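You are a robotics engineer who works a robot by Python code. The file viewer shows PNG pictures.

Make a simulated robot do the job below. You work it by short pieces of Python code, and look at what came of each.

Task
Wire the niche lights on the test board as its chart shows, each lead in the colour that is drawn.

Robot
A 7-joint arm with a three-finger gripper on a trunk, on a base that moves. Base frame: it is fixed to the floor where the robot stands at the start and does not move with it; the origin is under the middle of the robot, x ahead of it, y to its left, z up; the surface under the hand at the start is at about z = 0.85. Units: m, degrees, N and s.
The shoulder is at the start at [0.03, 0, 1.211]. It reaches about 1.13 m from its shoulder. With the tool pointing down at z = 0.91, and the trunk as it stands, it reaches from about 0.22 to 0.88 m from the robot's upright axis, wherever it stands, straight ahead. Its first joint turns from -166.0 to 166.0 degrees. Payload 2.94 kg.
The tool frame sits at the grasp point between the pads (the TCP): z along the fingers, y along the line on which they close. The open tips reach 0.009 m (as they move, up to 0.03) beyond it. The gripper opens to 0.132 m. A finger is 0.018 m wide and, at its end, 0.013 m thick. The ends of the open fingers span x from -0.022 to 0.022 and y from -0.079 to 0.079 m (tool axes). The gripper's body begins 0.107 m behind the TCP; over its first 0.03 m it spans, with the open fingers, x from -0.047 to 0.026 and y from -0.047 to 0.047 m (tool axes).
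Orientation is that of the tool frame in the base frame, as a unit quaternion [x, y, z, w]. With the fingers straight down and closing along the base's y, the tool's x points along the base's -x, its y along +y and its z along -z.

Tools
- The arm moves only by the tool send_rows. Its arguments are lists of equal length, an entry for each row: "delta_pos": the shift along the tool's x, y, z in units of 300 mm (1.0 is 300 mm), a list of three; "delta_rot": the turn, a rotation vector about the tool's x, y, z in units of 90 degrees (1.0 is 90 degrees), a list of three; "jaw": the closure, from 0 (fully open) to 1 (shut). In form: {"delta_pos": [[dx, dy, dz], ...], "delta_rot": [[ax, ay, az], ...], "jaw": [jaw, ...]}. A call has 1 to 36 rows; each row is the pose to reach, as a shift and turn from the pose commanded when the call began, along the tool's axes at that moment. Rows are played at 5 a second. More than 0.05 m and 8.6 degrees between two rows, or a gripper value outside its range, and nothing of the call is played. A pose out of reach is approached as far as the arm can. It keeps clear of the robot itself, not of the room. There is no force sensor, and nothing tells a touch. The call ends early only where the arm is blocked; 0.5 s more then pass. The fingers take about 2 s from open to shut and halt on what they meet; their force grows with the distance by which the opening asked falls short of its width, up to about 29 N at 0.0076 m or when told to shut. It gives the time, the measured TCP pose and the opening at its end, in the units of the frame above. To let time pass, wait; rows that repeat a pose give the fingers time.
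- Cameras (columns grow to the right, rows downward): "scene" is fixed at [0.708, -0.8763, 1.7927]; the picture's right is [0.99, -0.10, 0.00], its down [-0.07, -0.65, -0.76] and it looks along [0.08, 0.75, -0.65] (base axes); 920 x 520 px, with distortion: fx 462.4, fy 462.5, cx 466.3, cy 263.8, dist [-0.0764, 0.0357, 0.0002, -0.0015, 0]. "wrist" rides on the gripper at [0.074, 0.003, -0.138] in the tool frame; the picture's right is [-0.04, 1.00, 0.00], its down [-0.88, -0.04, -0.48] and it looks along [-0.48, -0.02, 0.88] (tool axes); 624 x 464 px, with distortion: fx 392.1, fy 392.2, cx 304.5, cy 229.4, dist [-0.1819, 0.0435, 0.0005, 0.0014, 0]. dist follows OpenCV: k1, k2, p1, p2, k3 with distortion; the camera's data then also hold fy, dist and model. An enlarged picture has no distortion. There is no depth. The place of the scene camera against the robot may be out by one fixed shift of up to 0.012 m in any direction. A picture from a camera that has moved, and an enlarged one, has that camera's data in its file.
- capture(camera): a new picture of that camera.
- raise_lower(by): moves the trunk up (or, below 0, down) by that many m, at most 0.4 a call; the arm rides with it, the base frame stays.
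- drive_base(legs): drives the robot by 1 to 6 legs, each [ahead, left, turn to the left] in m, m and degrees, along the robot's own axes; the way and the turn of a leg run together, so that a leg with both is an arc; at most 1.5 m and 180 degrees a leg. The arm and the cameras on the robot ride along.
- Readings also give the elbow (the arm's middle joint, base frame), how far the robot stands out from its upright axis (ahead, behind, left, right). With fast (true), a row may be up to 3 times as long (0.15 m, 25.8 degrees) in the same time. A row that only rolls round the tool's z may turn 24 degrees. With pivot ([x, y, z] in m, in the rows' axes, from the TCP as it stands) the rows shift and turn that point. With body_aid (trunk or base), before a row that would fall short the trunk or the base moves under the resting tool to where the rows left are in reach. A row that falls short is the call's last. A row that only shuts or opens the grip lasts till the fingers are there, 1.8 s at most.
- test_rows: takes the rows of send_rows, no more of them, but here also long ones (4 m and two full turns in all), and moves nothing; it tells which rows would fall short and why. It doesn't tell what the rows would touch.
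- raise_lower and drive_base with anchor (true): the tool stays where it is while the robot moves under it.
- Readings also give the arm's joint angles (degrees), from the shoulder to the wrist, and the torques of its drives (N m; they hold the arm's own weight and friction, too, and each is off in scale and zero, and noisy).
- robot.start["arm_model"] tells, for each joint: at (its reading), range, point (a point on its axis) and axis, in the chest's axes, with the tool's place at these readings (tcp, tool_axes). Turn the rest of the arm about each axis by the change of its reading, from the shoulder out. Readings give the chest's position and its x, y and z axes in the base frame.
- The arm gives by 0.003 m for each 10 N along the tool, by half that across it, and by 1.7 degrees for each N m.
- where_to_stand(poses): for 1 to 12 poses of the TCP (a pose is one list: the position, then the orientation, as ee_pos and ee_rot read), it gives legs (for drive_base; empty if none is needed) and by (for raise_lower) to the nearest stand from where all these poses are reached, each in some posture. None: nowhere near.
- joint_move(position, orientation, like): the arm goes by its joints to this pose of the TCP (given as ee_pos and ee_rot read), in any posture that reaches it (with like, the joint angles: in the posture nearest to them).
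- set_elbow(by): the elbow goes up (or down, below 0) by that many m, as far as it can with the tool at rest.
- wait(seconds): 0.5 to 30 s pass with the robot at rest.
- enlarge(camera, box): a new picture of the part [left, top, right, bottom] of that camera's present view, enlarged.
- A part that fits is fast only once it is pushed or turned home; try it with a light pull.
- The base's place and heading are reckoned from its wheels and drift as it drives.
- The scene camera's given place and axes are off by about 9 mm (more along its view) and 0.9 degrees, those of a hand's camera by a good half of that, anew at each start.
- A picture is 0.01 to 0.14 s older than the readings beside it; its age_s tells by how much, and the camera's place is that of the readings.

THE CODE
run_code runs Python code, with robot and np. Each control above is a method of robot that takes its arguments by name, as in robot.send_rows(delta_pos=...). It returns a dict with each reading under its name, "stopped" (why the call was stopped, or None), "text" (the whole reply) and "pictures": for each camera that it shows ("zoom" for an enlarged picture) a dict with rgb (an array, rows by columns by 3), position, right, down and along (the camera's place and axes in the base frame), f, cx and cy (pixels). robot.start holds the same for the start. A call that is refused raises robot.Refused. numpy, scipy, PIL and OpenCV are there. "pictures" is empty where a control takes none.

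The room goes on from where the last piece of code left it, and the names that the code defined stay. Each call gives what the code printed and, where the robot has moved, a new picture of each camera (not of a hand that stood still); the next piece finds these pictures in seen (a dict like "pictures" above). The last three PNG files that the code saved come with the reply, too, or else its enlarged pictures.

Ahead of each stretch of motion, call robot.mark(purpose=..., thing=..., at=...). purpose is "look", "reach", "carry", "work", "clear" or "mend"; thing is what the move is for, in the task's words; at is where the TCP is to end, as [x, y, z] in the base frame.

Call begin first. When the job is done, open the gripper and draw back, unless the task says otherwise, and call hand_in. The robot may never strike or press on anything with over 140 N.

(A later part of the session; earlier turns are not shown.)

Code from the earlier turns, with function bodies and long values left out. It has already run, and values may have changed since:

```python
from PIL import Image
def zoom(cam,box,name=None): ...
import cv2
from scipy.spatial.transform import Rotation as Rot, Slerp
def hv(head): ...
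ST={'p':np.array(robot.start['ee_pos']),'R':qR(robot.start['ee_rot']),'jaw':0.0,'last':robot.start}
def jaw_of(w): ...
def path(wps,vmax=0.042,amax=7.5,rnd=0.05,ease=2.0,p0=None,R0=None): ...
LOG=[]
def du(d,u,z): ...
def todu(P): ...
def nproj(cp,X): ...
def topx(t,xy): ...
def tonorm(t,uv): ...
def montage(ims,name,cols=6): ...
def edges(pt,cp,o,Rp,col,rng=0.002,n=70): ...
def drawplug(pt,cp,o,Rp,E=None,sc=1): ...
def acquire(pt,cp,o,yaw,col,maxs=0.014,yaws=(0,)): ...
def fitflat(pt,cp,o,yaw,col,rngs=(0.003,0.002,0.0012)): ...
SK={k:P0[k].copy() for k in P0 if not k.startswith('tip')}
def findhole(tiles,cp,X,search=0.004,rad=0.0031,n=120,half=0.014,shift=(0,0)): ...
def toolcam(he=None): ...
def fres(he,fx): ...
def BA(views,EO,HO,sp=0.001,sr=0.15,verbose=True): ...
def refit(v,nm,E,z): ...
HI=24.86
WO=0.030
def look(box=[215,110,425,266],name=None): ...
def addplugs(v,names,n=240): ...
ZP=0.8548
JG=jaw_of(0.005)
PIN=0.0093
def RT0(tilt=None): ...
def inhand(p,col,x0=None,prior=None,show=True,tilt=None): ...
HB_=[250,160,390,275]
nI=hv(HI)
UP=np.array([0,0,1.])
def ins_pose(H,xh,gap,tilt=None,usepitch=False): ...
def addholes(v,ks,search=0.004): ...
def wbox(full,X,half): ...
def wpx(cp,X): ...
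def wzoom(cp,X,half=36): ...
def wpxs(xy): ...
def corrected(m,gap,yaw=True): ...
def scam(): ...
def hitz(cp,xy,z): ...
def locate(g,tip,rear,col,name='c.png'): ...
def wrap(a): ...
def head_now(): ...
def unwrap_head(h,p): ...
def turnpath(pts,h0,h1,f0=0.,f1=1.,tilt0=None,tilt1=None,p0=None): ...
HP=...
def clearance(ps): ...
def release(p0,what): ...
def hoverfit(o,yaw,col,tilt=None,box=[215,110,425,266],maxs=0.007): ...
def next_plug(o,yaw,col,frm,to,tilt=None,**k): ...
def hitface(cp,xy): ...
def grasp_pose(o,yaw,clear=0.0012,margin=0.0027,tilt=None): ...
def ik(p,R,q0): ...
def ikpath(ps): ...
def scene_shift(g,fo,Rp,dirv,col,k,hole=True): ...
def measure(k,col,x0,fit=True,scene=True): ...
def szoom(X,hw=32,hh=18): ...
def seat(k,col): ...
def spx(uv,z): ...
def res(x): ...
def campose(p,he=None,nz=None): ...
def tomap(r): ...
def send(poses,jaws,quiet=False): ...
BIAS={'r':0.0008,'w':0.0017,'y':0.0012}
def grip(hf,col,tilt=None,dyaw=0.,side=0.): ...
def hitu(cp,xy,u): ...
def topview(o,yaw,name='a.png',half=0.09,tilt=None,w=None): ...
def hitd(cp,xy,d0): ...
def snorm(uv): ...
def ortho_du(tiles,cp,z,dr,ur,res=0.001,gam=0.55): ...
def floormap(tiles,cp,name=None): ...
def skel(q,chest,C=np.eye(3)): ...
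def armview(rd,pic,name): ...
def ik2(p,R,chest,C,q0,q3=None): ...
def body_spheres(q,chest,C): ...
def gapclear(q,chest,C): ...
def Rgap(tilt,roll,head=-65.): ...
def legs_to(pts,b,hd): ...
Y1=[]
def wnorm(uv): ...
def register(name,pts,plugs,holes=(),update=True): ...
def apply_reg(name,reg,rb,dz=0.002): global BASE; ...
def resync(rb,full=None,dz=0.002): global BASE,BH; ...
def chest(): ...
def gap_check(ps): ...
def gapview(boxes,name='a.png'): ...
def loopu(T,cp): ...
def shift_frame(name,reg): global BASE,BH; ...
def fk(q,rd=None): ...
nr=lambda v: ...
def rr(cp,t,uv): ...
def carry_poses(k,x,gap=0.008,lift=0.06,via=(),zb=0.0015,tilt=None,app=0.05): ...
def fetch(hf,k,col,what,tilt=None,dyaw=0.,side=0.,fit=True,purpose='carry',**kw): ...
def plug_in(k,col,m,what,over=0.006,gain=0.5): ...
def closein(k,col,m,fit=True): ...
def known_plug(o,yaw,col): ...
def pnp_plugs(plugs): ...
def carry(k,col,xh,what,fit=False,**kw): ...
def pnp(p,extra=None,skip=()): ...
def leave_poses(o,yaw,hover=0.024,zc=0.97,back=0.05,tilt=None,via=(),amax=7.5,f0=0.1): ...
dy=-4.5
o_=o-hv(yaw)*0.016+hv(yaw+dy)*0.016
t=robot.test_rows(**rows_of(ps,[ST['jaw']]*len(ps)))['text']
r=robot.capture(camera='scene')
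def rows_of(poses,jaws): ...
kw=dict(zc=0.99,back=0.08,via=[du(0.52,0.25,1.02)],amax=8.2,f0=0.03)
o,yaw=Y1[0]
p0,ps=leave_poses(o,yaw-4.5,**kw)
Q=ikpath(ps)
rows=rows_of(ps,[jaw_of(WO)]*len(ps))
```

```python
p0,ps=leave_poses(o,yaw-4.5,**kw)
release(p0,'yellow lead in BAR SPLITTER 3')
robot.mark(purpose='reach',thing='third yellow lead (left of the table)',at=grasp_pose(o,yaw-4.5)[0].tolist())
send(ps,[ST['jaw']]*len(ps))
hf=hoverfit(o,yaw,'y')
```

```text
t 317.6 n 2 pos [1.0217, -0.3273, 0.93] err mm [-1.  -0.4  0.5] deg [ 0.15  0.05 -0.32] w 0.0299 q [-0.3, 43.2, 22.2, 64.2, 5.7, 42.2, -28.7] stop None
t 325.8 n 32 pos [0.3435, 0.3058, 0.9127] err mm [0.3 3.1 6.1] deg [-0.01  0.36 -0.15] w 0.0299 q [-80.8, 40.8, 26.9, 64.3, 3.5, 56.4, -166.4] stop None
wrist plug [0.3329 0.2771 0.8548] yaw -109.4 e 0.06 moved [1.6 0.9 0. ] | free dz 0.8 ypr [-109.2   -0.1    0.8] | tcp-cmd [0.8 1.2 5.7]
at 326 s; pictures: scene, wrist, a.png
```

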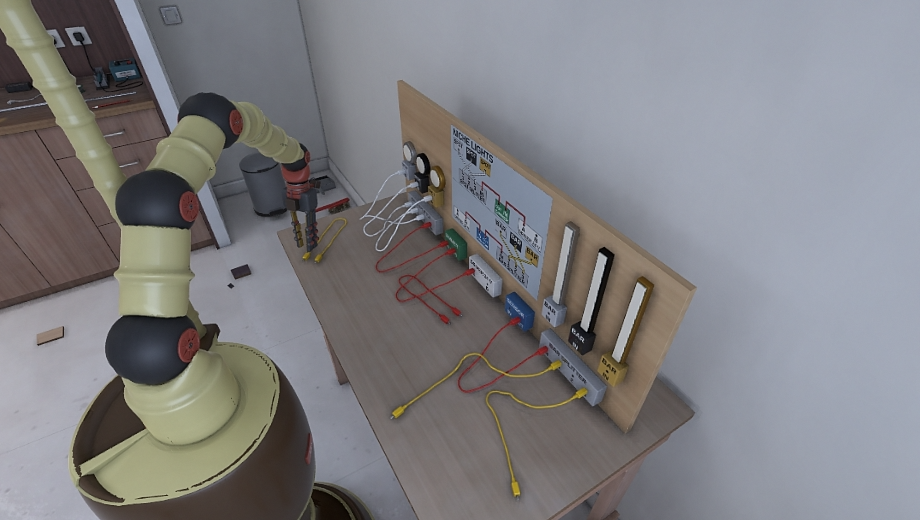

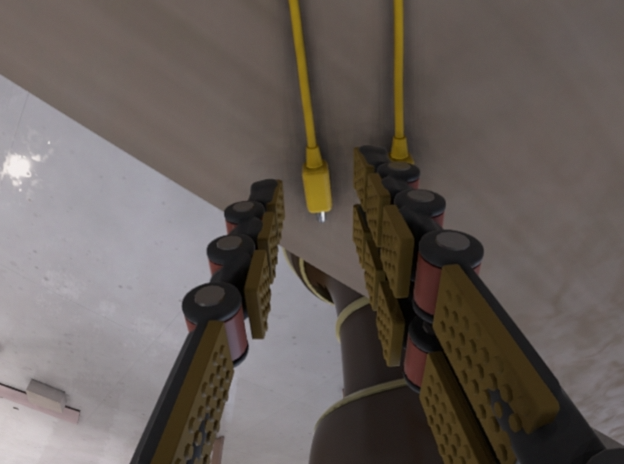

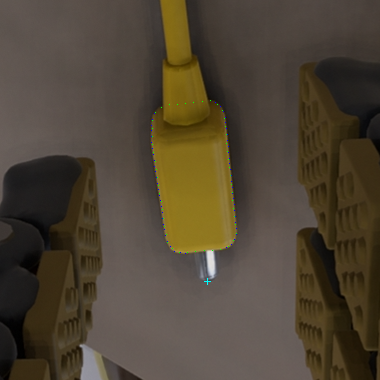

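```python
for i,(p,R,r) in enumerate(LOG):
    if p[2]<0.915 and abs(r['gripper_width']-0.03)<0.002 and i+1<len(LOG):
        p2,R2,r2=LOG[i+1]
        print(r['time'],'hover err',((np.array(r['ee_pos'])-p)*1e3).round(1),'-> next',((np.array(r2['ee_pos'])-p2)*1e3).round(1),'z',r2['ee_pos'][2],'q',np.round(r['joint angles']),'tq',np.round(r2['joint torques'],1))
print(ST['last']['text'])
p=look([150,0,480,300],'w.png')
```

```text
6.8 hover err [ 1.1 -0.2 -0.6] -> next [0.8 0.  0.3] z 0.8827 q [-26.  33.  27.  81. -10.  44. 133.] tq [  0.2 -34.1 -21.5  -9.1  -0.    0.2   0. ]
23.5 hover err [-0.3  1.7  2.3] -> next [-0.  -0.3  3.3] z 0.8839 q [-25.  26.  30.  89.  -6.  42. 158.] tq [  0.2 -30.7 -20.   -8.8  -0.    0.3   0. ]
37.9 hover err [0.2 0.3 1.4] -> next [ 1.4 -1.8  2.6] z 0.8847 q [-29.  40.  23.  74.   1.  34.  -6.] tq [ -0.6 -36.6 -22.6 -11.    0.1  -0.5   0. ]
47.6 hover err [ 0.2 -1.   2.4] -> next [1.  0.4 2.4] z 0.8824 q [-30.  40.  22.  74.   6.  35. -27.] tq [ -0.3 -36.7 -23.4 -11.6   0.2  -0.4   0. ]
58.0 hover err [ 1.8 -1.9  1.3] -> next [1.8 0.3 1.1] z 0.8824 q [-18.  18.  35. 100. -14.  20.  46.] tq [  0.4 -26.4 -19.8  -8.2  -0.1  -0.2   0.1]
74.2 hover err [-0.2 -0.6  2. ] -> next [-0.6 -0.2  2.5] z 0.883 q [  15.    8.   42.  108.   16.   28. -139.] tq [  0.3 -22.  -17.3  -5.7   0.2   0.3   0.1]
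101.1 hover err [-1.3  1.8  2.5] -> next [-1.3 -0.2  2.5] z 0.8825 q [-56.  20.  38.  90.  -3.  40. 168.] tq [  0.7 -28.9 -20.1  -8.    0.1   0.3   0. ]
118.4 hover err [-3.1  0.1  3.5] -> next [-1.6  0.4  2.7] z 0.8821 q [ -66.   41.   26.   66.    4.   55. -161.] tq [  0.3 -37.5 -22.6 -10.4   0.1   0.2   0. ]
133.5 hover err [-0.8 -0.1  3.2] -> next [-0.8 -0.2  3.2] z 0.8833 q [-49.  16.  40.  94. -14.  34. 131.] tq [ -0.  -27.4 -19.1  -7.4  -0.1   0.2   0. ]
148.5 hover err [-3.2 -1.   3. ] -> next [-3.3 -0.4  3.8] z 0.8826 q [ -61.   34.   30.   75.   10.   48. -133.] tq [ -0.2 -35.7 -21.2  -9.4   0.4   0.1  -0.1]
193.3 hover err [-5.4  2.2  0.8] -> next [-4.6  2.1  0.9] z 0.8796 q [49. 73. 21. 48. -4. 35. 20.] tq [ -0.2 -41.5 -22.  -10.5  -0.   -0.    0.2]
253.9 hover err [-0.9  0.6  1.4] -> next [-1.  -0.7  2.4] z 0.909 q [ -0.   8.  44. 109.   0.  16.   3.] tq [ -0.7 -29.2 -20.5  -8.1   0.2   0.3   0.1]
259.6 hover err [-1.  -0.7  2.4] -> next [-2.1  1.9  2.7] z 0.8831 q [  -8.   22.   39.   84.    7.   43. -157.] tq [ -0.1 -29.9 -20.4  -8.7   0.1   0.4   0.1]
270.7 hover err [-0.7 -0.6  2.3] -> next [-1.2 -0.9  1.4] z 0.902 q [-10.  30.  35.  80.   6.  27. -22.] tq [  0.4 -33.6 -22.6  -9.9   0.2  -0.2   0.1]
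272.8 hover err [-1.2 -0.9  1.4] -> next [-1.7 -1.1  0.1] z 0.8809 q [ -7.  30.  34.  76.  14.  36. -73.] tq [  0.2 -33.8 -22.5  -9.5   0.3  -0.2   0.1]
285.2 hover err [-0.6 -0.2  2.3] -> next [-1.   1.4  3.4] z 0.8838 q [  -3.   18.   41.   88.    9.   40. -150.] tq [ -0.1 -28.5 -20.3  -8.1   0.1   0.3   0. ]
298.5 hover err [-0.8  0.8  2.5] -> next [-1.1 -0.5  1.9] z 0.8815 q [-31.  16.  40.  96. -19.  27.  88.] tq [  0.1 -26.5 -19.6  -8.1  -0.    0.    0. ]
309.5 hover err [-1.2 -2.8  0.7] -> next [-0.8 -1.1  0.4] z 0.8832 q [ 4. 21. 36. 93. -8. 22. 29.] tq [ -0.  -29.1 -20.   -8.4   0.   -0.4   0.1]
time: 325.8
ee_pos: [0.3441, 0.3196, 0.9127]
ee_rot: [0.829, 0.554, -0.068, 0.042]
gripper_width: 0.0299
joint angles: [-80.8, 40.8, 26.9, 64.3, 3.5, 56.4, -166.4]
joint torques: [0.19, -37.73, -22.71, -11.06, 0.05, 0.22, 0.04]
elbow: [0.324, 0.0183, 1.4318]
joints allow a turn about the tool's z of: [330.0, 0.0]
trunk travel left (down, up): [-0.277, 0.263]
robot x, y, heading: [0.2512, -0.3494, 2.4]
stands out: [0.27, 0.297, 0.775, 0.27]
chest position: [0.25, -0.3422, 1.2122]
chest axes: [[0.9991, 0.043, -0.0015], [-0.043, 0.9991, -0.0066], [0.0012, 0.0067, 1.0]]
at 326 s; pictures: w.png
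```

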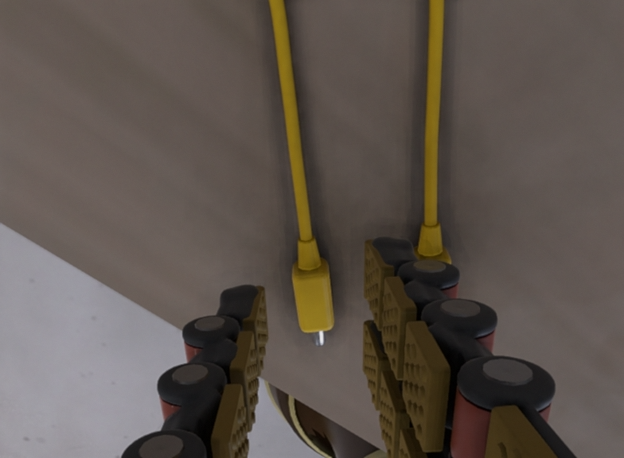

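```python
col='y'; dyaw=-4.5
dz=0.3*(ST['last']['ee_pos'][2]-hf['tcp'][2])-0.35*(hf['free'][2]-ZP-BIAS[col])
tcp=hf['tcp']+UP*dz; o_=hitz((hf['cp'][0]+UP*dz,hf['cp'][1]),nproj(hf['cp'],hf['o'])[0][0],ZP); y_=hf['yaw']
o_=o_-hv(y_)*0.016+hv(y_+dyaw)*0.016
pg,Rg=grasp_pose(o_,y_+dyaw); off0=np.array(ST['last']['ee_pos'])-ST['p']; pg=pg+(ST['p']-tcp)
want=pg+off0
ps=path([(pg+UP*0.002,Rg)],ease=2.5)
r=send(ps,[ST['jaw']]*len(ps))
e=want-np.array(r['ee_pos']); print('left',(e*1e3).round(1))
p2=ST['p']+e*[0.5,0.5,0.8]
r=send([(p2,Rg)],[JG])
p=look(HB_); xh,im=inhand(p,col,[0.029,-0.0004,-0.0272,-1,0,0],prior=np.array([0.003,0.001,0.001,3,1.5,2]))
xh[0]+=BIAS[col]*0.7; xh[2]-=BIAS[col]*0.7
Image.fromarray(im).save('b.png'); print(xh, r['joint torques'])
h0=unwrap_head(head_now(),ST['p']); a=ST['p']+UP*0.02
w=[(a,ST['R'])]+turnpath([du(0.45,-0.09,1.15),du(0.48,-0.03,1.39),du(0.56,0.37,1.39)],h0,55,f0=0.02,p0=a)
psA=path(w,rnd=0.09,ease=3.5); print(len(psA),h0); Q=ikpath(psA); print(robot.test_rows(**rows_of(psA,[JG]*len(psA)))['text'])
```

```text
t 326.6 n 2 pos [0.3427, 0.3037, 0.885] err mm [-0.   0.8  6.4] deg [-0.08  0.47 -0.22] w 0.0299 q [-80.9, 43.0, 27.5, 63.4, 3.6, 54.6, -166.5] stop None
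left [ 0.3  2.2 -2.2]
t 327.5 n 1 pos [0.3441, 0.3049, 0.8838] err mm [1.2 0.9 7. ] deg [ 0.43  0.51 -0.3 ] w 0.0133 q [-80.8, 43.0, 27.7, 63.4, 3.7, 53.9, -166.7] stop None
inhand mm [ 29.32  -0.54 -26.37] ypr [-1.6  0.6 -0.9] sd [0.43 0.05 0.44] [0.2 1.2 0.6] n 86 rms 0.49
[ 0.03008878 -0.00054175 -0.02713942 -1.62975175  0.60923078 -0.87751921] [0.03, -37.35, -23.58, -10.8, 0.16, 0.43, 0.13]
30 246.07780862234307
ik end [-29.2  -9.   14.8  89.6   4.2  76.4 -25.7   0. ] min [ -81.   -9.   12.   63.    3.   54. -167.    0.] max [-29.  44.  28.  90.   9.  83. -26.   0.]
every row is in reach
at 328 s; pictures: scene, wrist, b.png
```

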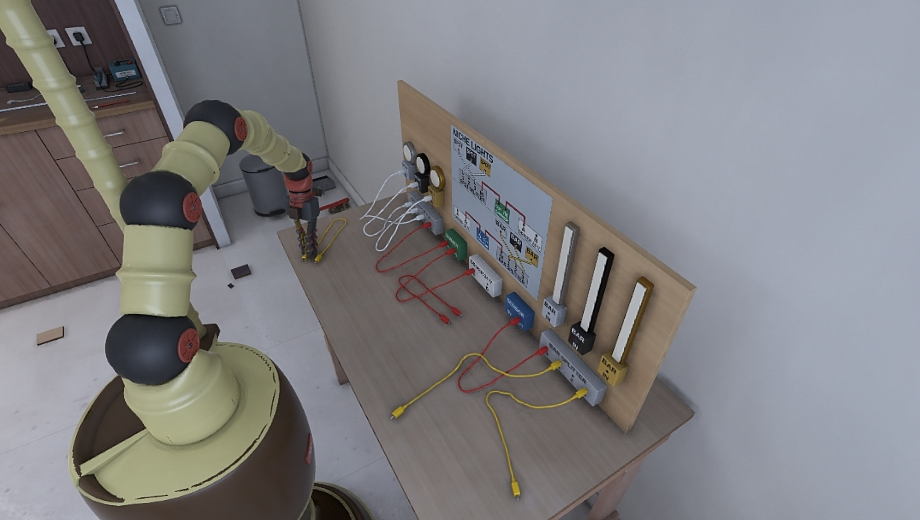

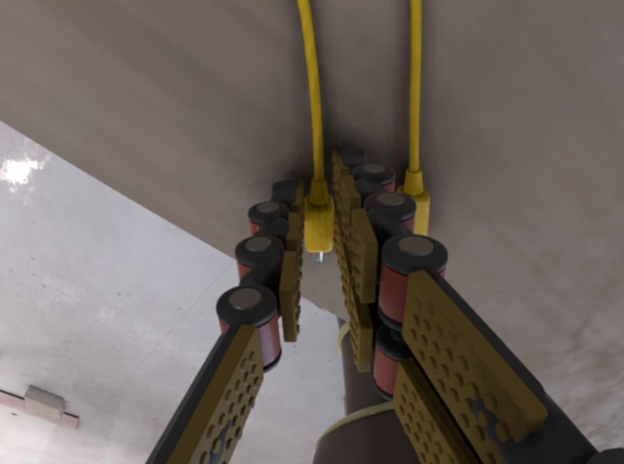

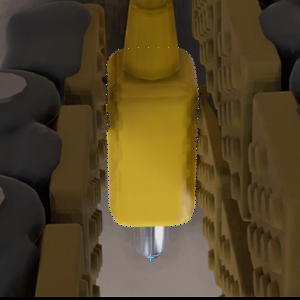

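```python
robot.mark(purpose='carry',thing='third yellow lead to BAR SPLITTER 2',at=ins_pose(SK['bs2'],xh,0.008)[0].tolist())
r=send(psA,[JG]*len(psA))
Z={}
Z['t']=zoom('scene',[300,120,640,440],'a.png')
```

```text
t 334.7 n 30 pos [0.6641, -0.0976, 1.3933] err mm [-0.1 -1.3  3.3] deg [-0.07  0.36 -0.14] w 0.0133 q [-29.9, -9.5, 14.8, 89.2, 4.0, 77.4, -24.9] stop None
at 335 s; pictures: scene, wrist, a.png
```

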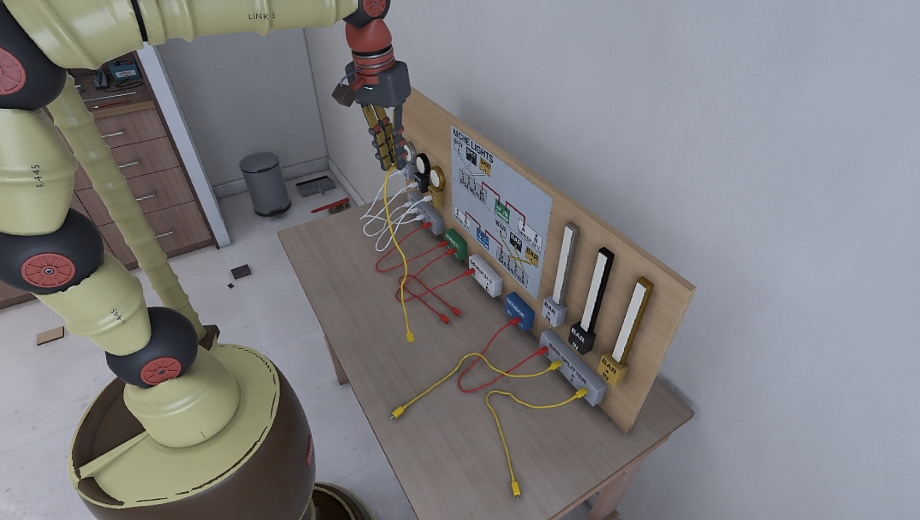

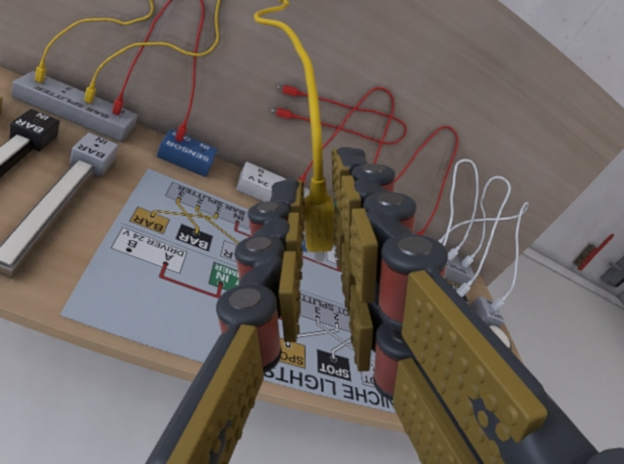

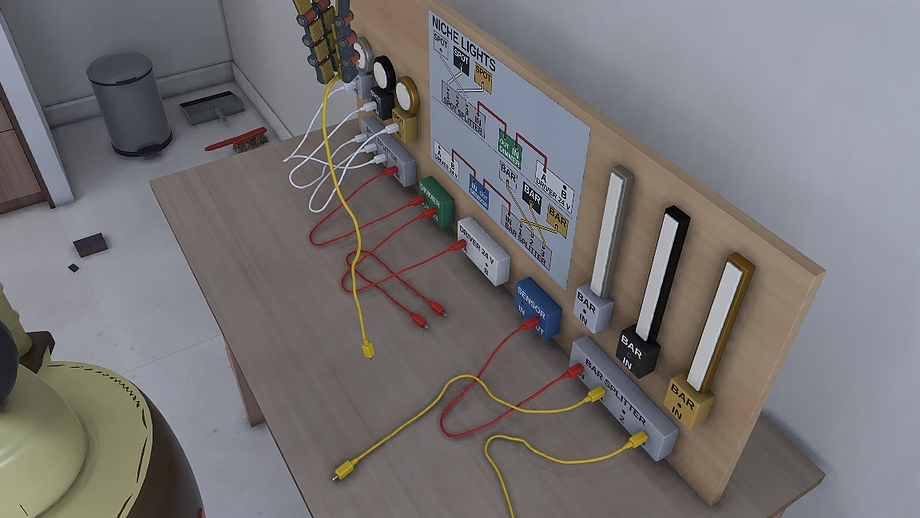

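```python
g=zoom('wrist',[90,160,290,310]); Image.fromarray(g['rgb'][::-1,::-1]).save('a.png')
g2=zoom('wrist',[220,0,350,96],'b.png')
cs=scam()
for z in (0.86,0.88,0.9,0.92,0.94):
    X=hitz(cs,tonorm(Z['t'],(370,363)),z); print(z,todu(X).round(3))
print(todu(ST['p']))
x=np.array(xh); x[3]-=0.3; pi_,Ri=ins_pose(SK['bs2'],x,0.008); pi_=pi_-UP*0.002+nI*0.0015; c=pi_-nI*0.06
w=turnpath([du(0.575,0.40,1.29),du(0.625,0.50,1.16),du(0.69,0.63,1.02),c+UP*0.012],55,HI-x[3],f1=0.85)+[(pi_-nI*0.03,Ri),(pi_,Ri)]
psB=path(w,rnd=0.05,ease=3); print(len(psB)); clearance(psB); Q=ikpath(psB); print(np.round([todu(p) for p,R in psB],3))
```

```text
0.86 [0.554 0.383 0.86 ]
0.88 [0.548 0.399 0.88 ]
0.9 [0.542 0.414 0.9  ]
0.92 [0.535 0.429 0.92 ]
0.94 [0.529 0.445 0.94 ]
[0.56 0.37 1.39]
19
face clearance mm [214, 212, 208, 201, 192, 181, 170, 160, 148, 136, 125, 113, 101, 92, 85, 74, 44, 25, 18] table 46.1
ik end [ -3.2  38.1  28.1  66.5   5.6  39.1 -26.9   0. ] min [-30. -10.  16.  66.   4.  35. -30.   0.] max [ -1.  38.  32.  97.   7.  75. -23.   0.]
[[0.561 0.372 1.384]
 [0.564 0.378 1.365]
 [0.568 0.387 1.333]
 [0.576 0.401 1.297]
 [0.585 0.421 1.264]
 [0.597 0.443 1.234]
 [0.608 0.467 1.203]
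 [0.62  0.49  1.174]
 [0.632 0.515 1.145]
 [0.645 0.54  1.117]
 [0.658 0.565 1.09 ]
 [0.671 0.591 1.062]
 [0.683 0.616 1.034]
 [0.693 0.64  1.004]
 [0.7   0.663 0.972]
 [0.71  0.684 0.941]
 [0.74  0.685 0.928]
 [0.76  0.686 0.928]
 [0.766 0.686 0.928]]
at 338 s; pictures: a.png, b.png
```

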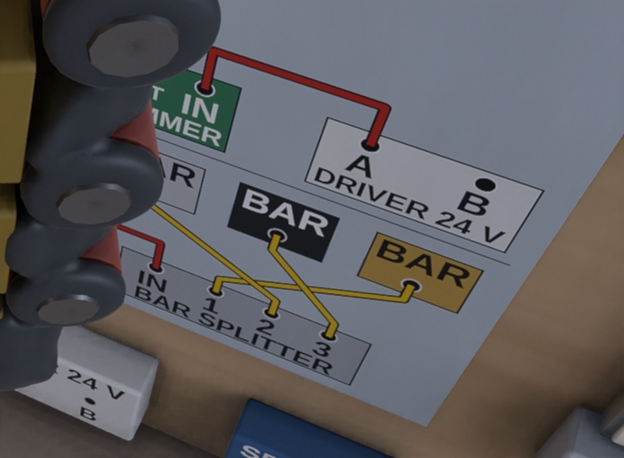

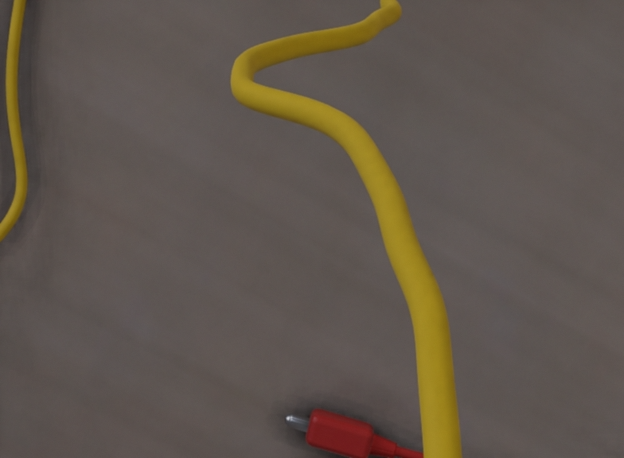

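```python
w=turnpath([du(0.555,0.36,1.30),du(0.61,0.47,1.17),du(0.68,0.62,1.03),c+UP*0.012],55,HI-x[3],f1=0.85)+[(pi_-nI*0.03,Ri),(pi_,Ri)]
psB=path(w,rnd=0.05,ease=3); print(len(psB)); clearance(psB)
send(psB,[JG]*len(psB))
m=measure('bs2','y',xh,fit=False)
m=closein('bs2','y',m,False)
```

```text
19
face clearance mm [216, 217, 219, 216, 205, 193, 181, 169, 157, 144, 132, 120, 108, 97, 88, 76, 45, 25, 18] table 46.1
t 342.3 n 19 pos [0.9827, -0.2957, 0.9307] err mm [-2.7 -1.7  2.9] deg [ 0.16  0.28 -0.24] w 0.0133 q [-2.9, 35.8, 29.0, 68.2, 6.1, 38.7, -27.5] stop None
pnp ['bs2'] ['bsI'] [-1.1  0.3 -0.4] [0.   0.01 0.01] res 0.2
scene: shift along ray 1.8 mm, quality 1.7, hole off [ 0.  -0.2]
inhand [ 29.9  -0.2 -27.1] [-0.6  0.5  0.5] HOLE-TIP fwd,left,up [11.79 -1.29 -0.46] yaw err 1.4 pitch 0.3 tcp-cmd [-4.8 -1.6  2.6]
t 342.9 n 1 pos [0.9912, -0.2927, 0.9293] err mm [-1.7 -2.2  1.8] deg [ 0.13  0.42 -0.24] w 0.0133 q [-3.3, 37.2, 28.3, 66.8, 5.5, 39.4, -25.1] stop None
pnp ['bs2'] ['bsI'] [-1.   0.3 -0.3] [ 0.01  0.01 -0.  ] res 0.3
scene: shift along ray 1.5 mm, quality 1.8, hole off [ 0.1 -0.1]
inhand [ 30.   -0.3 -27.2] [-1.   0.7  0.6] HOLE-TIP fwd,left,up [ 1.82 -0.26  1.27] yaw err -0.6 pitch 0.5 tcp-cmd [-3.4 -0.7  1.2]
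t 343.3 n 1 pos [0.9907, -0.2928, 0.9293] err mm [-2.5 -2.3  1. ] deg [ 0.13  0.42 -0.24] w 0.0133 q [-3.2, 37.2, 28.3, 66.8, 5.5, 39.4, -25.2] stop None
pnp ['bs2'] ['bsI'] [-2.3  0.5  0.1] [0.02 0.04 0.06] res 0.3
scene: shift along ray 1.4 mm, quality 1.9, hole off [ 0.  -0.1]
inhand [ 29.9  -0.3 -27.2] [-1.1  0.6  0.6] HOLE-TIP fwd,left,up [ 2.54 -0.34  0.55] yaw err -0.7 pitch 0.4 tcp-cmd [-4.4 -0.9  1.1]
at 343 s; pictures: scene, wrist, a.png
```

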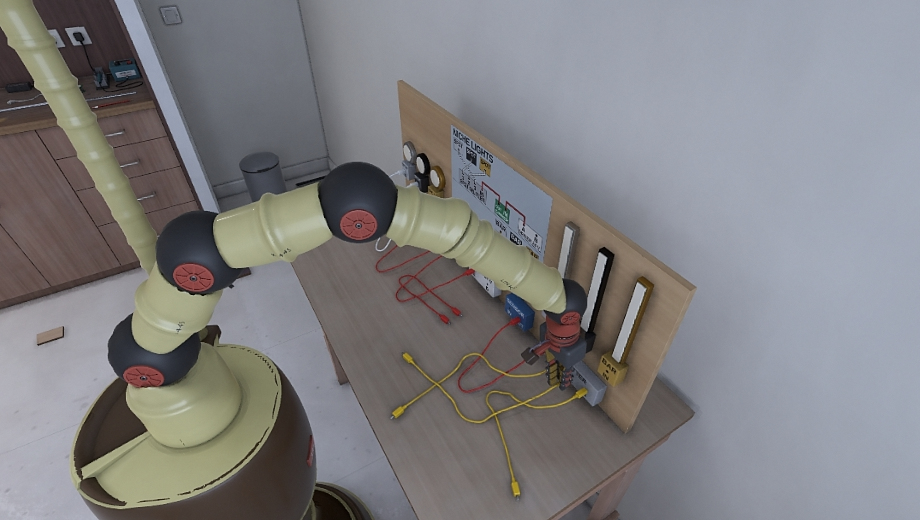

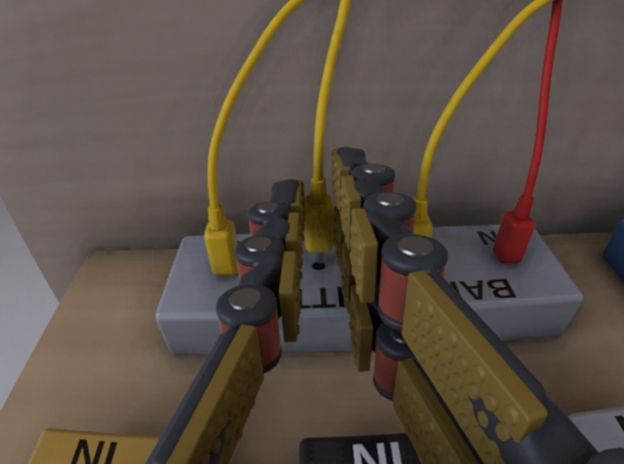

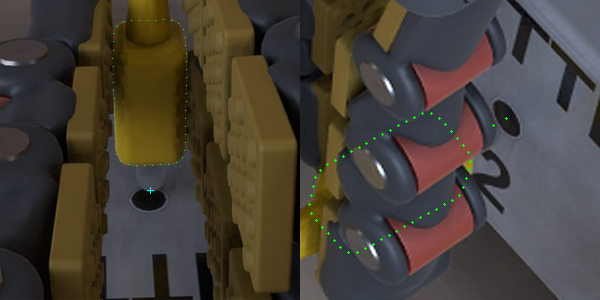

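```python
g=szoom(SK['bs2']-nI*0.008,16,9); cs=scam()
im=np.ascontiguousarray(np.clip(g['rgb']*1.5,0,255).astype(np.uint8))
tip=m['tcp']+m['tipv']
for X,cl in [(tip,(0,255,0)),(tip-nI*0.005,(0,255,0)),(tip-nI*PIN,(0,255,0)),(SK['bs2'],(255,0,0)),(SK['bs2']-nI*0.005,(255,0,0)),(SK['bs2']-nI*0.01,(255,0,0))]:
    q=topx(g,nproj(cs,[X])[0])[0]; cv2.circle(im,tuple(np.round(q).astype(int)),3,cl,-1)
Image.fromarray(im).save('b.png')
p=look([200,180,440,330],'c.png')
```

```text
at 343 s; pictures: b.png, c.png
```

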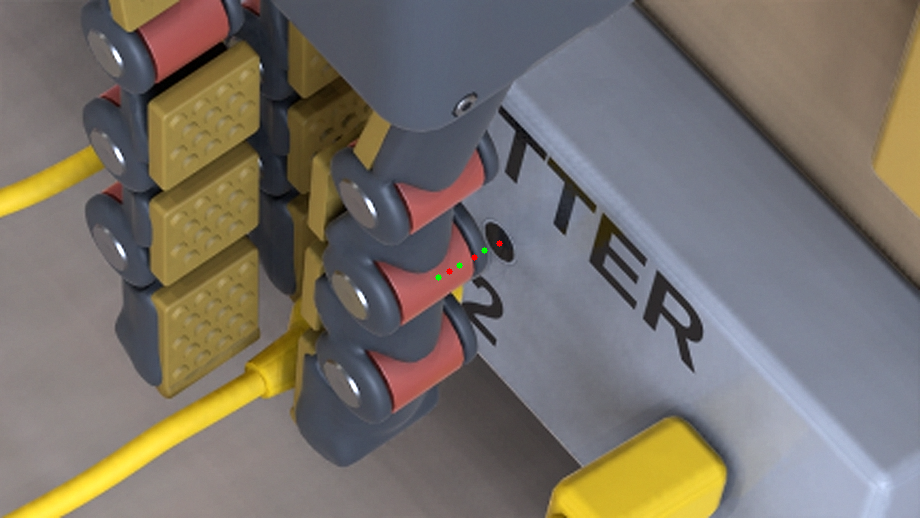

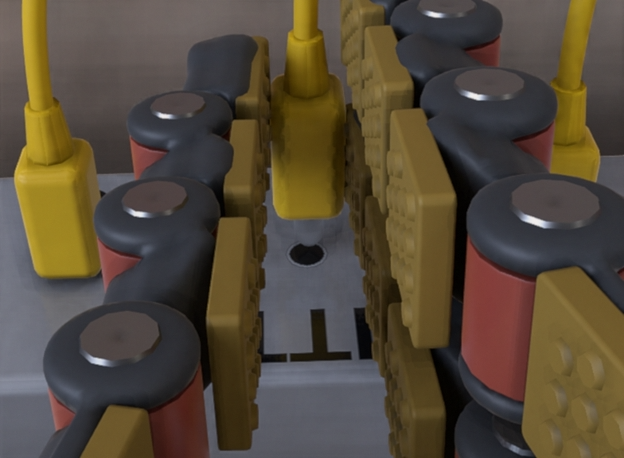

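```python
m2=plug_in('bs2','y',m,'third yellow lead into BAR SPLITTER 2',gain=0.7)
Z['t']=zoom('scene',[370,330,560,510],'c.png')
```

```text
t 344.6 n 6 pos [1.0007, -0.2879, 0.9304] err mm [-8.8 -4.7  1.6] deg [0.08 1.11 0.  ] w 0.0133 q [-3.7, 40.1, 26.6, 63.6, 4.8, 42.3, -24.1] stop None
push torques [-5.09, -37.79, -27.64, -17.43, 1.52, -4.45, 0.08] lag mm 10.0
pnp [] ['bsI'] [-1.6  1.1  0.4] [0.05 0.02 0.03] res 0.3
inhand [ 30.4  -0.6 -27.1] [-2.1  0.8  0.7] HOLE-TIP fwd,left,up [-8.89  0.54  0.03] yaw err -1.6 pitch -0.2 tcp-cmd [-10.1  -4.    1.6]
t 345.3 n 2 pos [1.0003, -0.288, 0.93] err mm [-0.7 -0.9  1.2] deg [ 0.    0.39 -0.14] w 0.0133 q [-3.6, 38.8, 27.3, 64.9, 5.1, 40.7, -24.5] stop None
pull 9.4 torques [-0.75, -37.47, -24.04, -12.74, 0.38, -0.16, 0.11]
pnp [] ['bsI'] [-1.4  0.3 -0. ] [0.01 0.01 0.02] res 0.3
inhand [ 30.4  -0.6 -27.1] [-2.   0.9  0.8] HOLE-TIP fwd,left,up [-9.    0.36  0.08] yaw err -1.5 pitch 0.5 tcp-cmd [-2.   0.1  1.1]
bs2 HOLDS
at 345 s; pictures: scene, wrist, a.png, c.png
```

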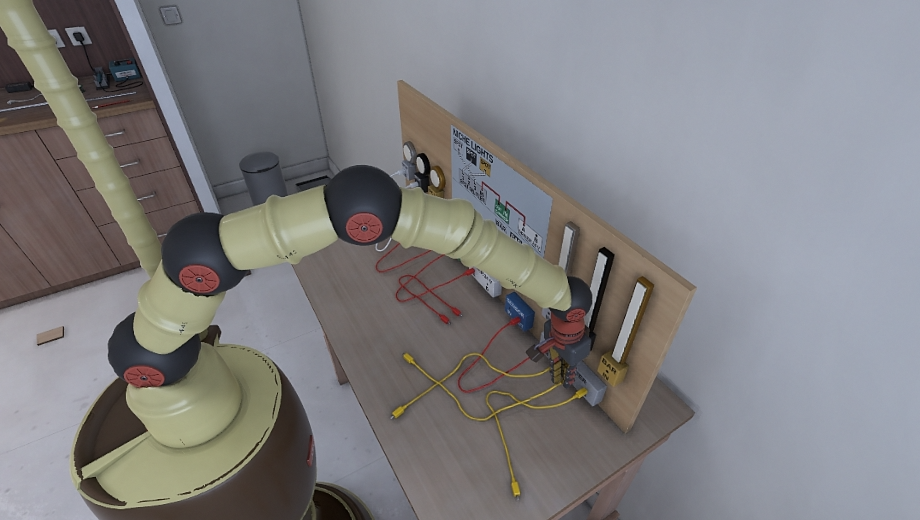

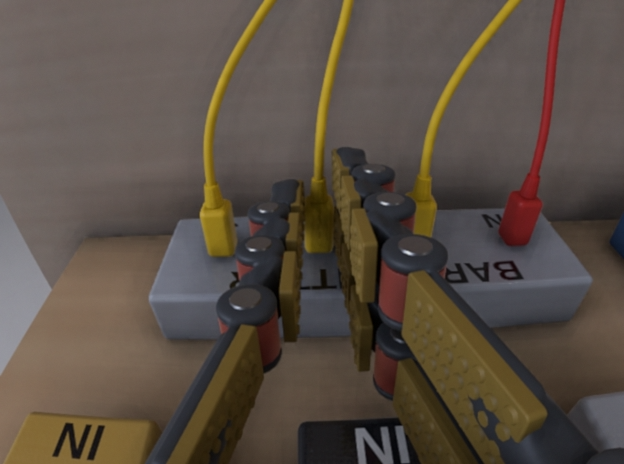

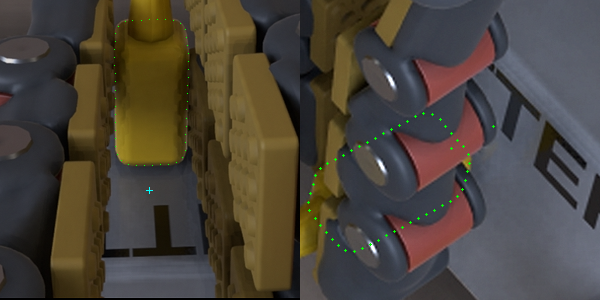

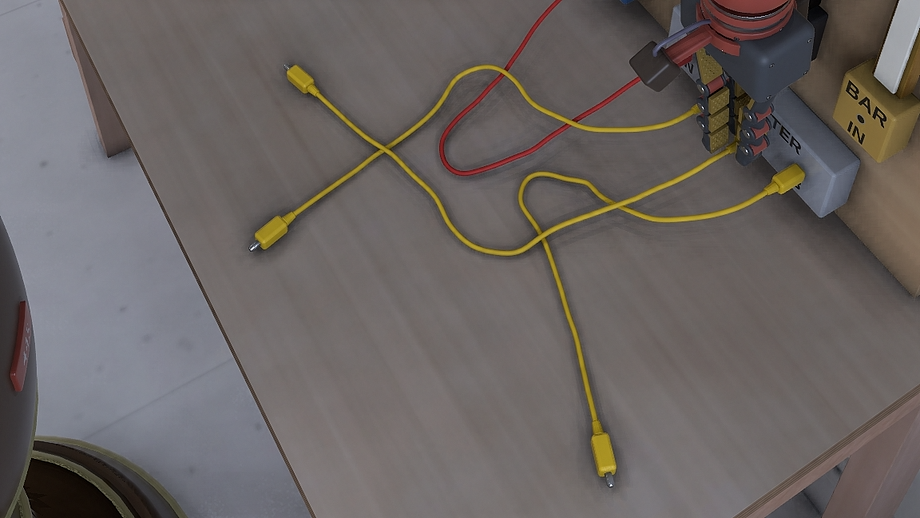

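```python
o,yaw=locate(Z['t'],(285,66),(312,89),'y')
p0,ps=leave_poses(o,yaw,zc=0.96); Q=ikpath(ps); print(len(ps))
assert np.abs(Q[:,6]).max()<168 and Q[:,7].max()<0.5
hf=next_plug(o,yaw,'y','yellow lead in BAR SPLITTER 2','free end of the yellow lead from BAR SPLITTER 2',zc=0.96)
```

```text
scene plug [ 0.6411 -0.1335  0.8548] du [0.523 0.394 0.855] yaw 128.6 e 0.02
ik end [ -21.3    8.1   47.7   98.4   17.6   29.5 -122.2    0. ] min [ -21.    6.   27.   65.    5.   29. -122.    0.] max [ -2.  39.  48.  99.  18.  41. -24.   0.]
19
face clearance mm [2, 23, 52, 63, 74, 86, 98, 111, 124, 136, 148, 161, 175, 186, 195, 204, 213, 219, 220] table 24.9
t 346.2 n 2 pos [1.0013, -0.2862, 0.9309] err mm [-1.5  0.1  2.1] deg [-0.1   0.37 -0.26] w 0.0301 q [-3.7, 38.9, 27.3, 64.8, 5.0, 40.7, -24.2] stop None
t 351.1 n 19 pos [0.6582, -0.1561, 0.9103] err mm [-1.1  0.1  3.7] deg [ 0.24  0.24 -0.15] w 0.0301 q [-21.0, 7.1, 47.8, 98.9, 18.2, 30.0, -122.7] stop None
wrist plug [ 0.6423 -0.133   0.8548] yaw 128.7 e 0.03 moved [1.2 0.5 0. ] | free dz 0.8 ypr [128.8  -0.2  -0.7] | tcp-cmd [-1.2  0.8  3.3]
at 351 s; pictures: scene, wrist, c.png, a.png
```

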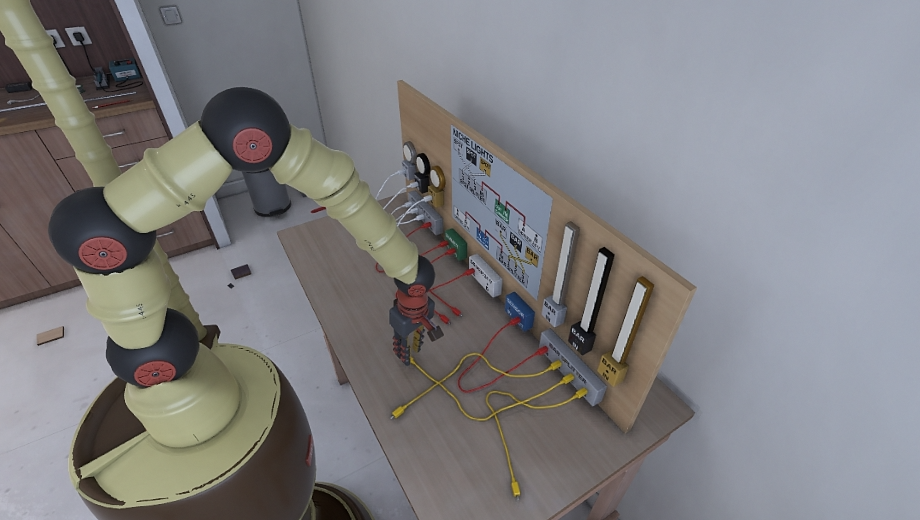

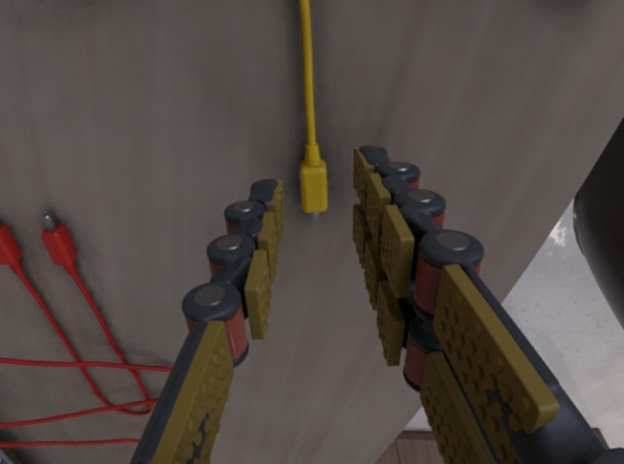

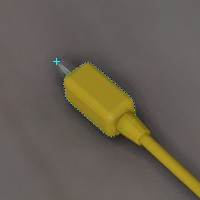

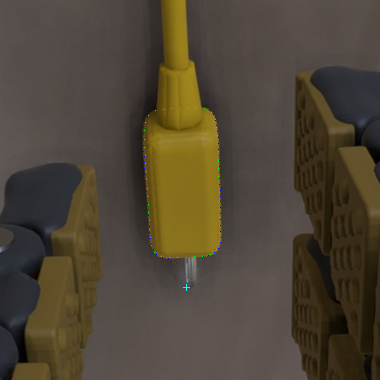

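```python
m=fetch(hf,'bS','y','yellow lead from BAR SPLITTER 2 to the silver BAR',dyaw=-1.0,lift=0.08,via=[du(0.63,0.52,1.03)],app=0.05,zb=0.002,fit=False)
```

```text
t 353.0 n 3 pos [0.66, -0.1555, 0.8827] err mm [-1.5  1.   3.7] deg [ 0.04  0.51 -0.22] w 0.0132 q [-20.9, 10.0, 49.3, 97.0, 19.5, 27.7, -123.3] stop None
inhand mm [ 27.63  -0.31 -27.54] ypr [-0.9 -0.2  0. ] sd [0.27 0.08 0.33] [0.2 0.9 0.7] n 85 rms 0.58
face clearance mm [219, 219, 218, 218, 213, 200, 188, 176, 165, 152, 139, 122, 106, 90, 75, 49, 25, 16] table 5.7
ik end [-12.3  26.5  26.4  73.5   2.9  44.8 -15.    0. ] min [ -21.    5.   26.   73.    3.   28. -123.    0.] max [-11.  27.  49. 100.  19.  45. -15.   0.]
t 357.1 n 18 pos [0.9393, -0.1938, 1.0423] err mm [-1.5 -0.3  3.2] deg [0.21 0.18 0.09] w 0.0132 q [-12.0, 25.1, 26.5, 74.6, 3.4, 44.9, -15.6] stop None
pnp ['sI', 'bS', 'bK'] ['sO', 'bs1', 'bs2', 'bs3'] [-2.3  0.7 -0.1] [0.02 0.08 0.15] res 2.8
scene: shift along ray 2.0 mm, quality 2.3, hole off [-0.  -0.1]
inhand [ 28.1  -0.4 -28.3] [-1.1 -0.1 -0.3] HOLE-TIP fwd,left,up [ 9.6  -1.03 -0.72] yaw err 0.4 pitch -0.2 tcp-cmd [-2.9 -0.4  2.8]
t 357.9 n 1 pos [0.9474, -0.1925, 1.0425] err mm [ 0.8 -0.9  3.9] deg [0.21 0.18 0.09] w 0.0132 q [-12.0, 26.1, 26.1, 73.5, 3.3, 45.4, -15.6] stop None
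pnp ['sI', 'bS', 'bK'] ['sO', 'bs1', 'bs2', 'bs3'] [-2.8  0.2  1. ] [-0.03  0.07  0.06] res 2.6
scene: shift along ray 2.1 mm, quality 2.6, hole off [-0. -0.]
inhand [ 28.1  -0.4 -28.3] [-1.2 -0.1 -0.4] HOLE-TIP fwd,left,up [2.43 0.21 0.29] yaw err 0.4 pitch -0.2 tcp-cmd [-1.6 -0.4  2.3]
at 358 s; pictures: scene, wrist, b.png, a.png
```

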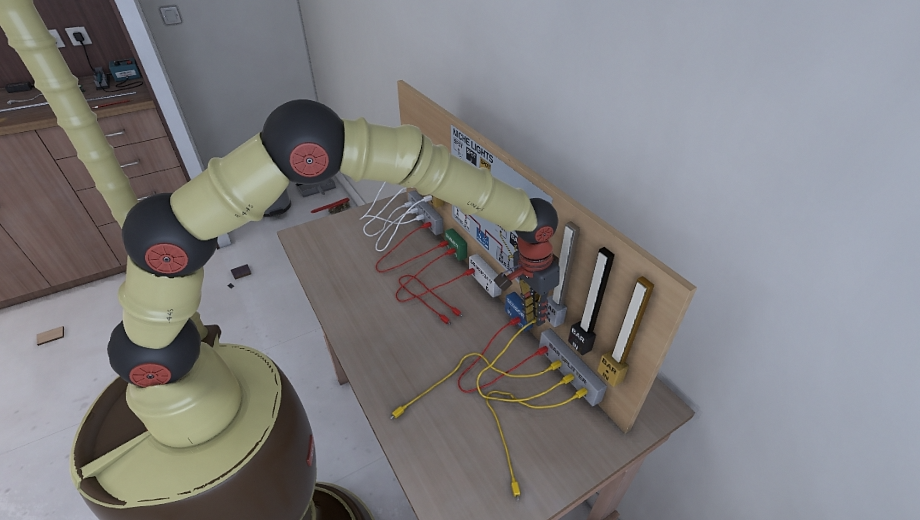

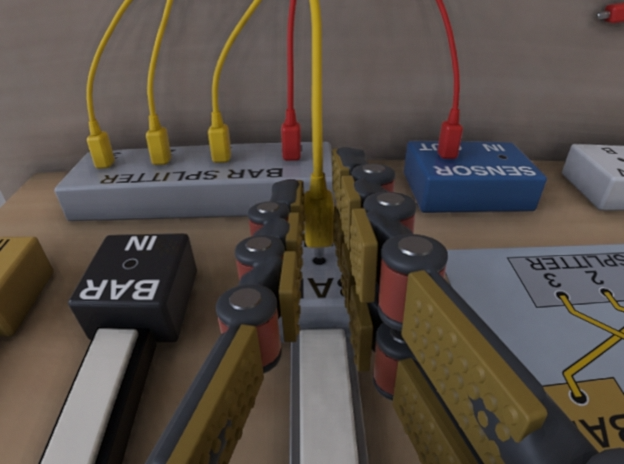

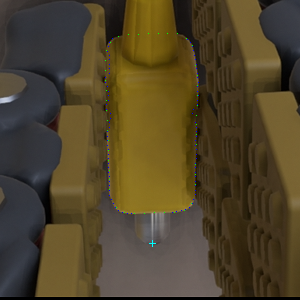

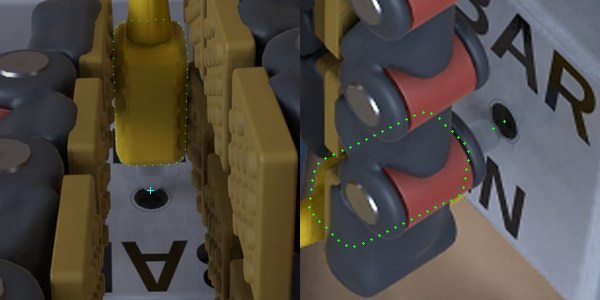

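```python
def pinview(k,m,name='b.png'):
    g=szoom(SK[k]-nI*0.008,16,9); cs=scam()
    im=g['rgb'].astype(float); im=np.ascontiguousarray(np.clip((im-40)*2.0,0,255).astype(np.uint8)); im0=im.copy()
    tip=m['tcp']+m['tipv']
    for X,cl in [(tip,(0,255,0)),(tip-nI*0.005,(0,255,0)),(tip-nI*PIN,(0,255,0)),(SK[k],(255,0,0)),(SK[k]-nI*0.005,(255,0,0)),(SK[k]-nI*0.01,(255,0,0))]:
        q=topx(g,nproj(cs,[X])[0])[0]; cv2.circle(im,tuple(np.round(q).astype(int)),1,cl,-1)
    Image.fromarray(im[130:390,330:590]).resize((900,900),Image.BICUBIC).save(name)
pinview('bS',m); print(HP, PIN)
```

```text
[[-0.022     -0.03       0.03     ]
 [-0.022      0.03       0.03     ]
 [ 0.022     -0.03       0.03     ]
 [ 0.022      0.03       0.03     ]
 [-0.025     -0.033      0.01     ]
 [-0.025      0.033      0.01     ]
 [ 0.025     -0.033      0.01     ]
 [ 0.025      0.033      0.01     ]
 [-0.027     -0.047     -0.107    ]
 [-0.027     -0.047     -0.17     ]
 [-0.027      0.047     -0.107    ]
 [-0.027      0.047     -0.17     ]
 [ 0.027     -0.047     -0.107    ]
 [ 0.027     -0.047     -0.17     ]
 [ 0.027      0.047     -0.107    ]
 [ 0.027      0.047     -0.17     ]
 [-0.047     -0.017     -0.122    ]
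 [-0.047     -0.017     -0.165    ]
 [-0.047      0.017     -0.122    ]
 [-0.047      0.017     -0.165    ]
 [ 0.06      -0.02      -0.125    ]
 [ 0.06      -0.02      -0.175    ]
 [ 0.06       0.02      -0.125    ]
 [ 0.06       0.02      -0.175    ]
 [ 0.105     -0.02      -0.125    ]
 [ 0.105     -0.02      -0.175    ]
 [ 0.105      0.02      -0.125    ]
 [ 0.105      0.02      -0.175    ]
 [ 0.055      0.        -0.272    ]
 [ 0.0476314  0.0275    -0.272    ]
 [ 0.0275     0.0476314 -0.272    ]
 [ 0.         0.055     -0.272    ]
 [-0.0275     0.0476314 -0.272    ]
 [-0.0476314  0.0275    -0.272    ]
 [-0.055      0.        -0.272    ]
 [-0.0476314 -0.0275    -0.272    ]
 [-0.0275    -0.0476314 -0.272    ]
 [-0.        -0.055     -0.272    ]
 [ 0.0275    -0.0476314 -0.272    ]
 [ 0.0476314 -0.0275    -0.272    ]] 0.0093
at 358 s; pictures: b.png
```

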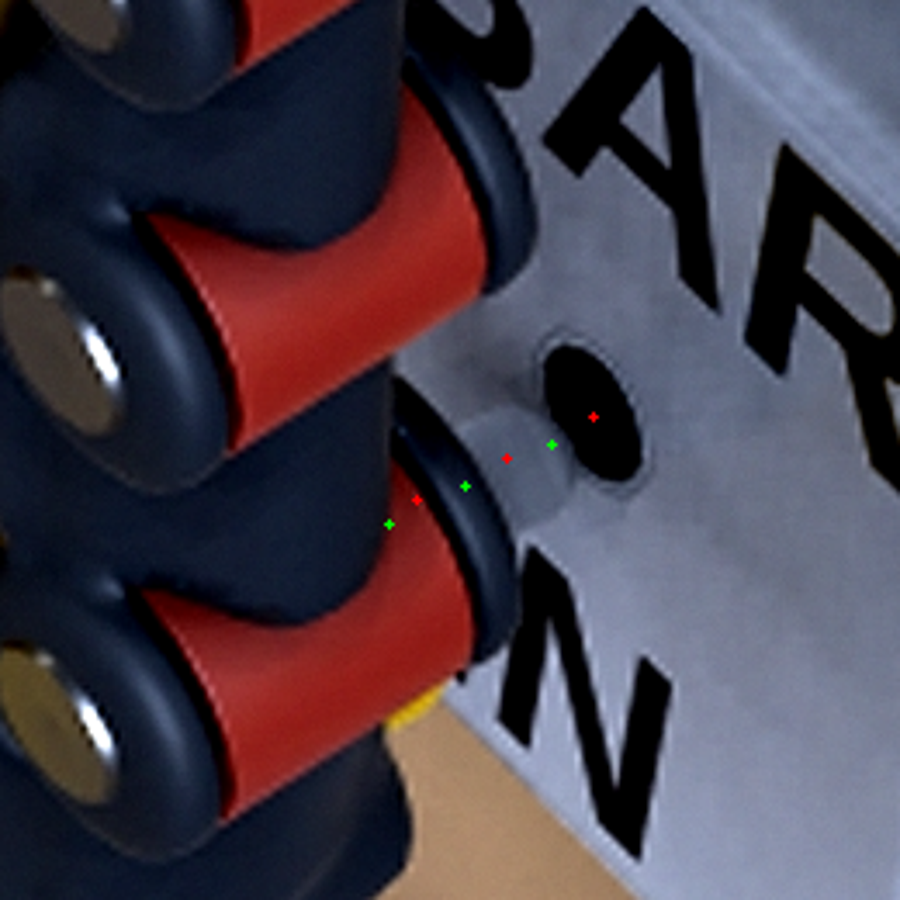

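```python
m['e'][2]=0.0005
m2=plug_in('bS','y',m,'yellow lead into the silver BAR',gain=0.6)
Z['t']=zoom('scene',[370,330,560,510],'c.png')
```

```text
t 359.1 n 5 pos [0.9578, -0.1873, 1.0414] err mm [-4.8 -3.3  2.3] deg [-0.08  0.94  0.21] w 0.0132 q [-12.4, 29.3, 24.6, 70.1, 2.9, 48.1, -14.9] stop None
push torques [-2.24, -33.9, -26.64, -18.53, 0.88, -4.55, 0.11] lag mm 5.8
pnp ['sI', 'bK'] ['sO', 'bs1', 'bs2', 'bs3'] [-1.6  0.2  0.7] [-0.14 -0.1   0.05] res 1.1
inhand [ 28.4  -0.6 -28.3] [-1.9 -0.  -1. ] HOLE-TIP fwd,left,up [-9.08 -0.13 -0.09] yaw err -0.4 pitch -1.0 tcp-cmd [-7.4 -2.5  2.7]
t 359.8 n 2 pos [0.9573, -0.1875, 1.0409] err mm [3.3 0.5 1.8] deg [0.12 0.05 0.08] w 0.0132 q [-12.2, 27.6, 25.4, 71.8, 3.3, 46.2, -15.3] stop None
pull 9.5 torques [-0.02, -32.37, -22.14, -12.15, 0.2, 0.29, 0.04]
pnp ['sI', 'bK'] ['sO', 'bs1', 'bs2', 'bs3'] [-1.5  0.  -0. ] [-0.23 -0.04  0.09] res 1.1
inhand [ 28.4  -0.6 -28.2] [-1.9 -0.  -0.9] HOLE-TIP fwd,left,up [-8.72 -0.25 -0.37] yaw err -0.4 pitch -0.1 tcp-cmd [0.4 1.3 2.3]
bS HOLDS
at 360 s; pictures: scene, wrist, a.png, c.png
```

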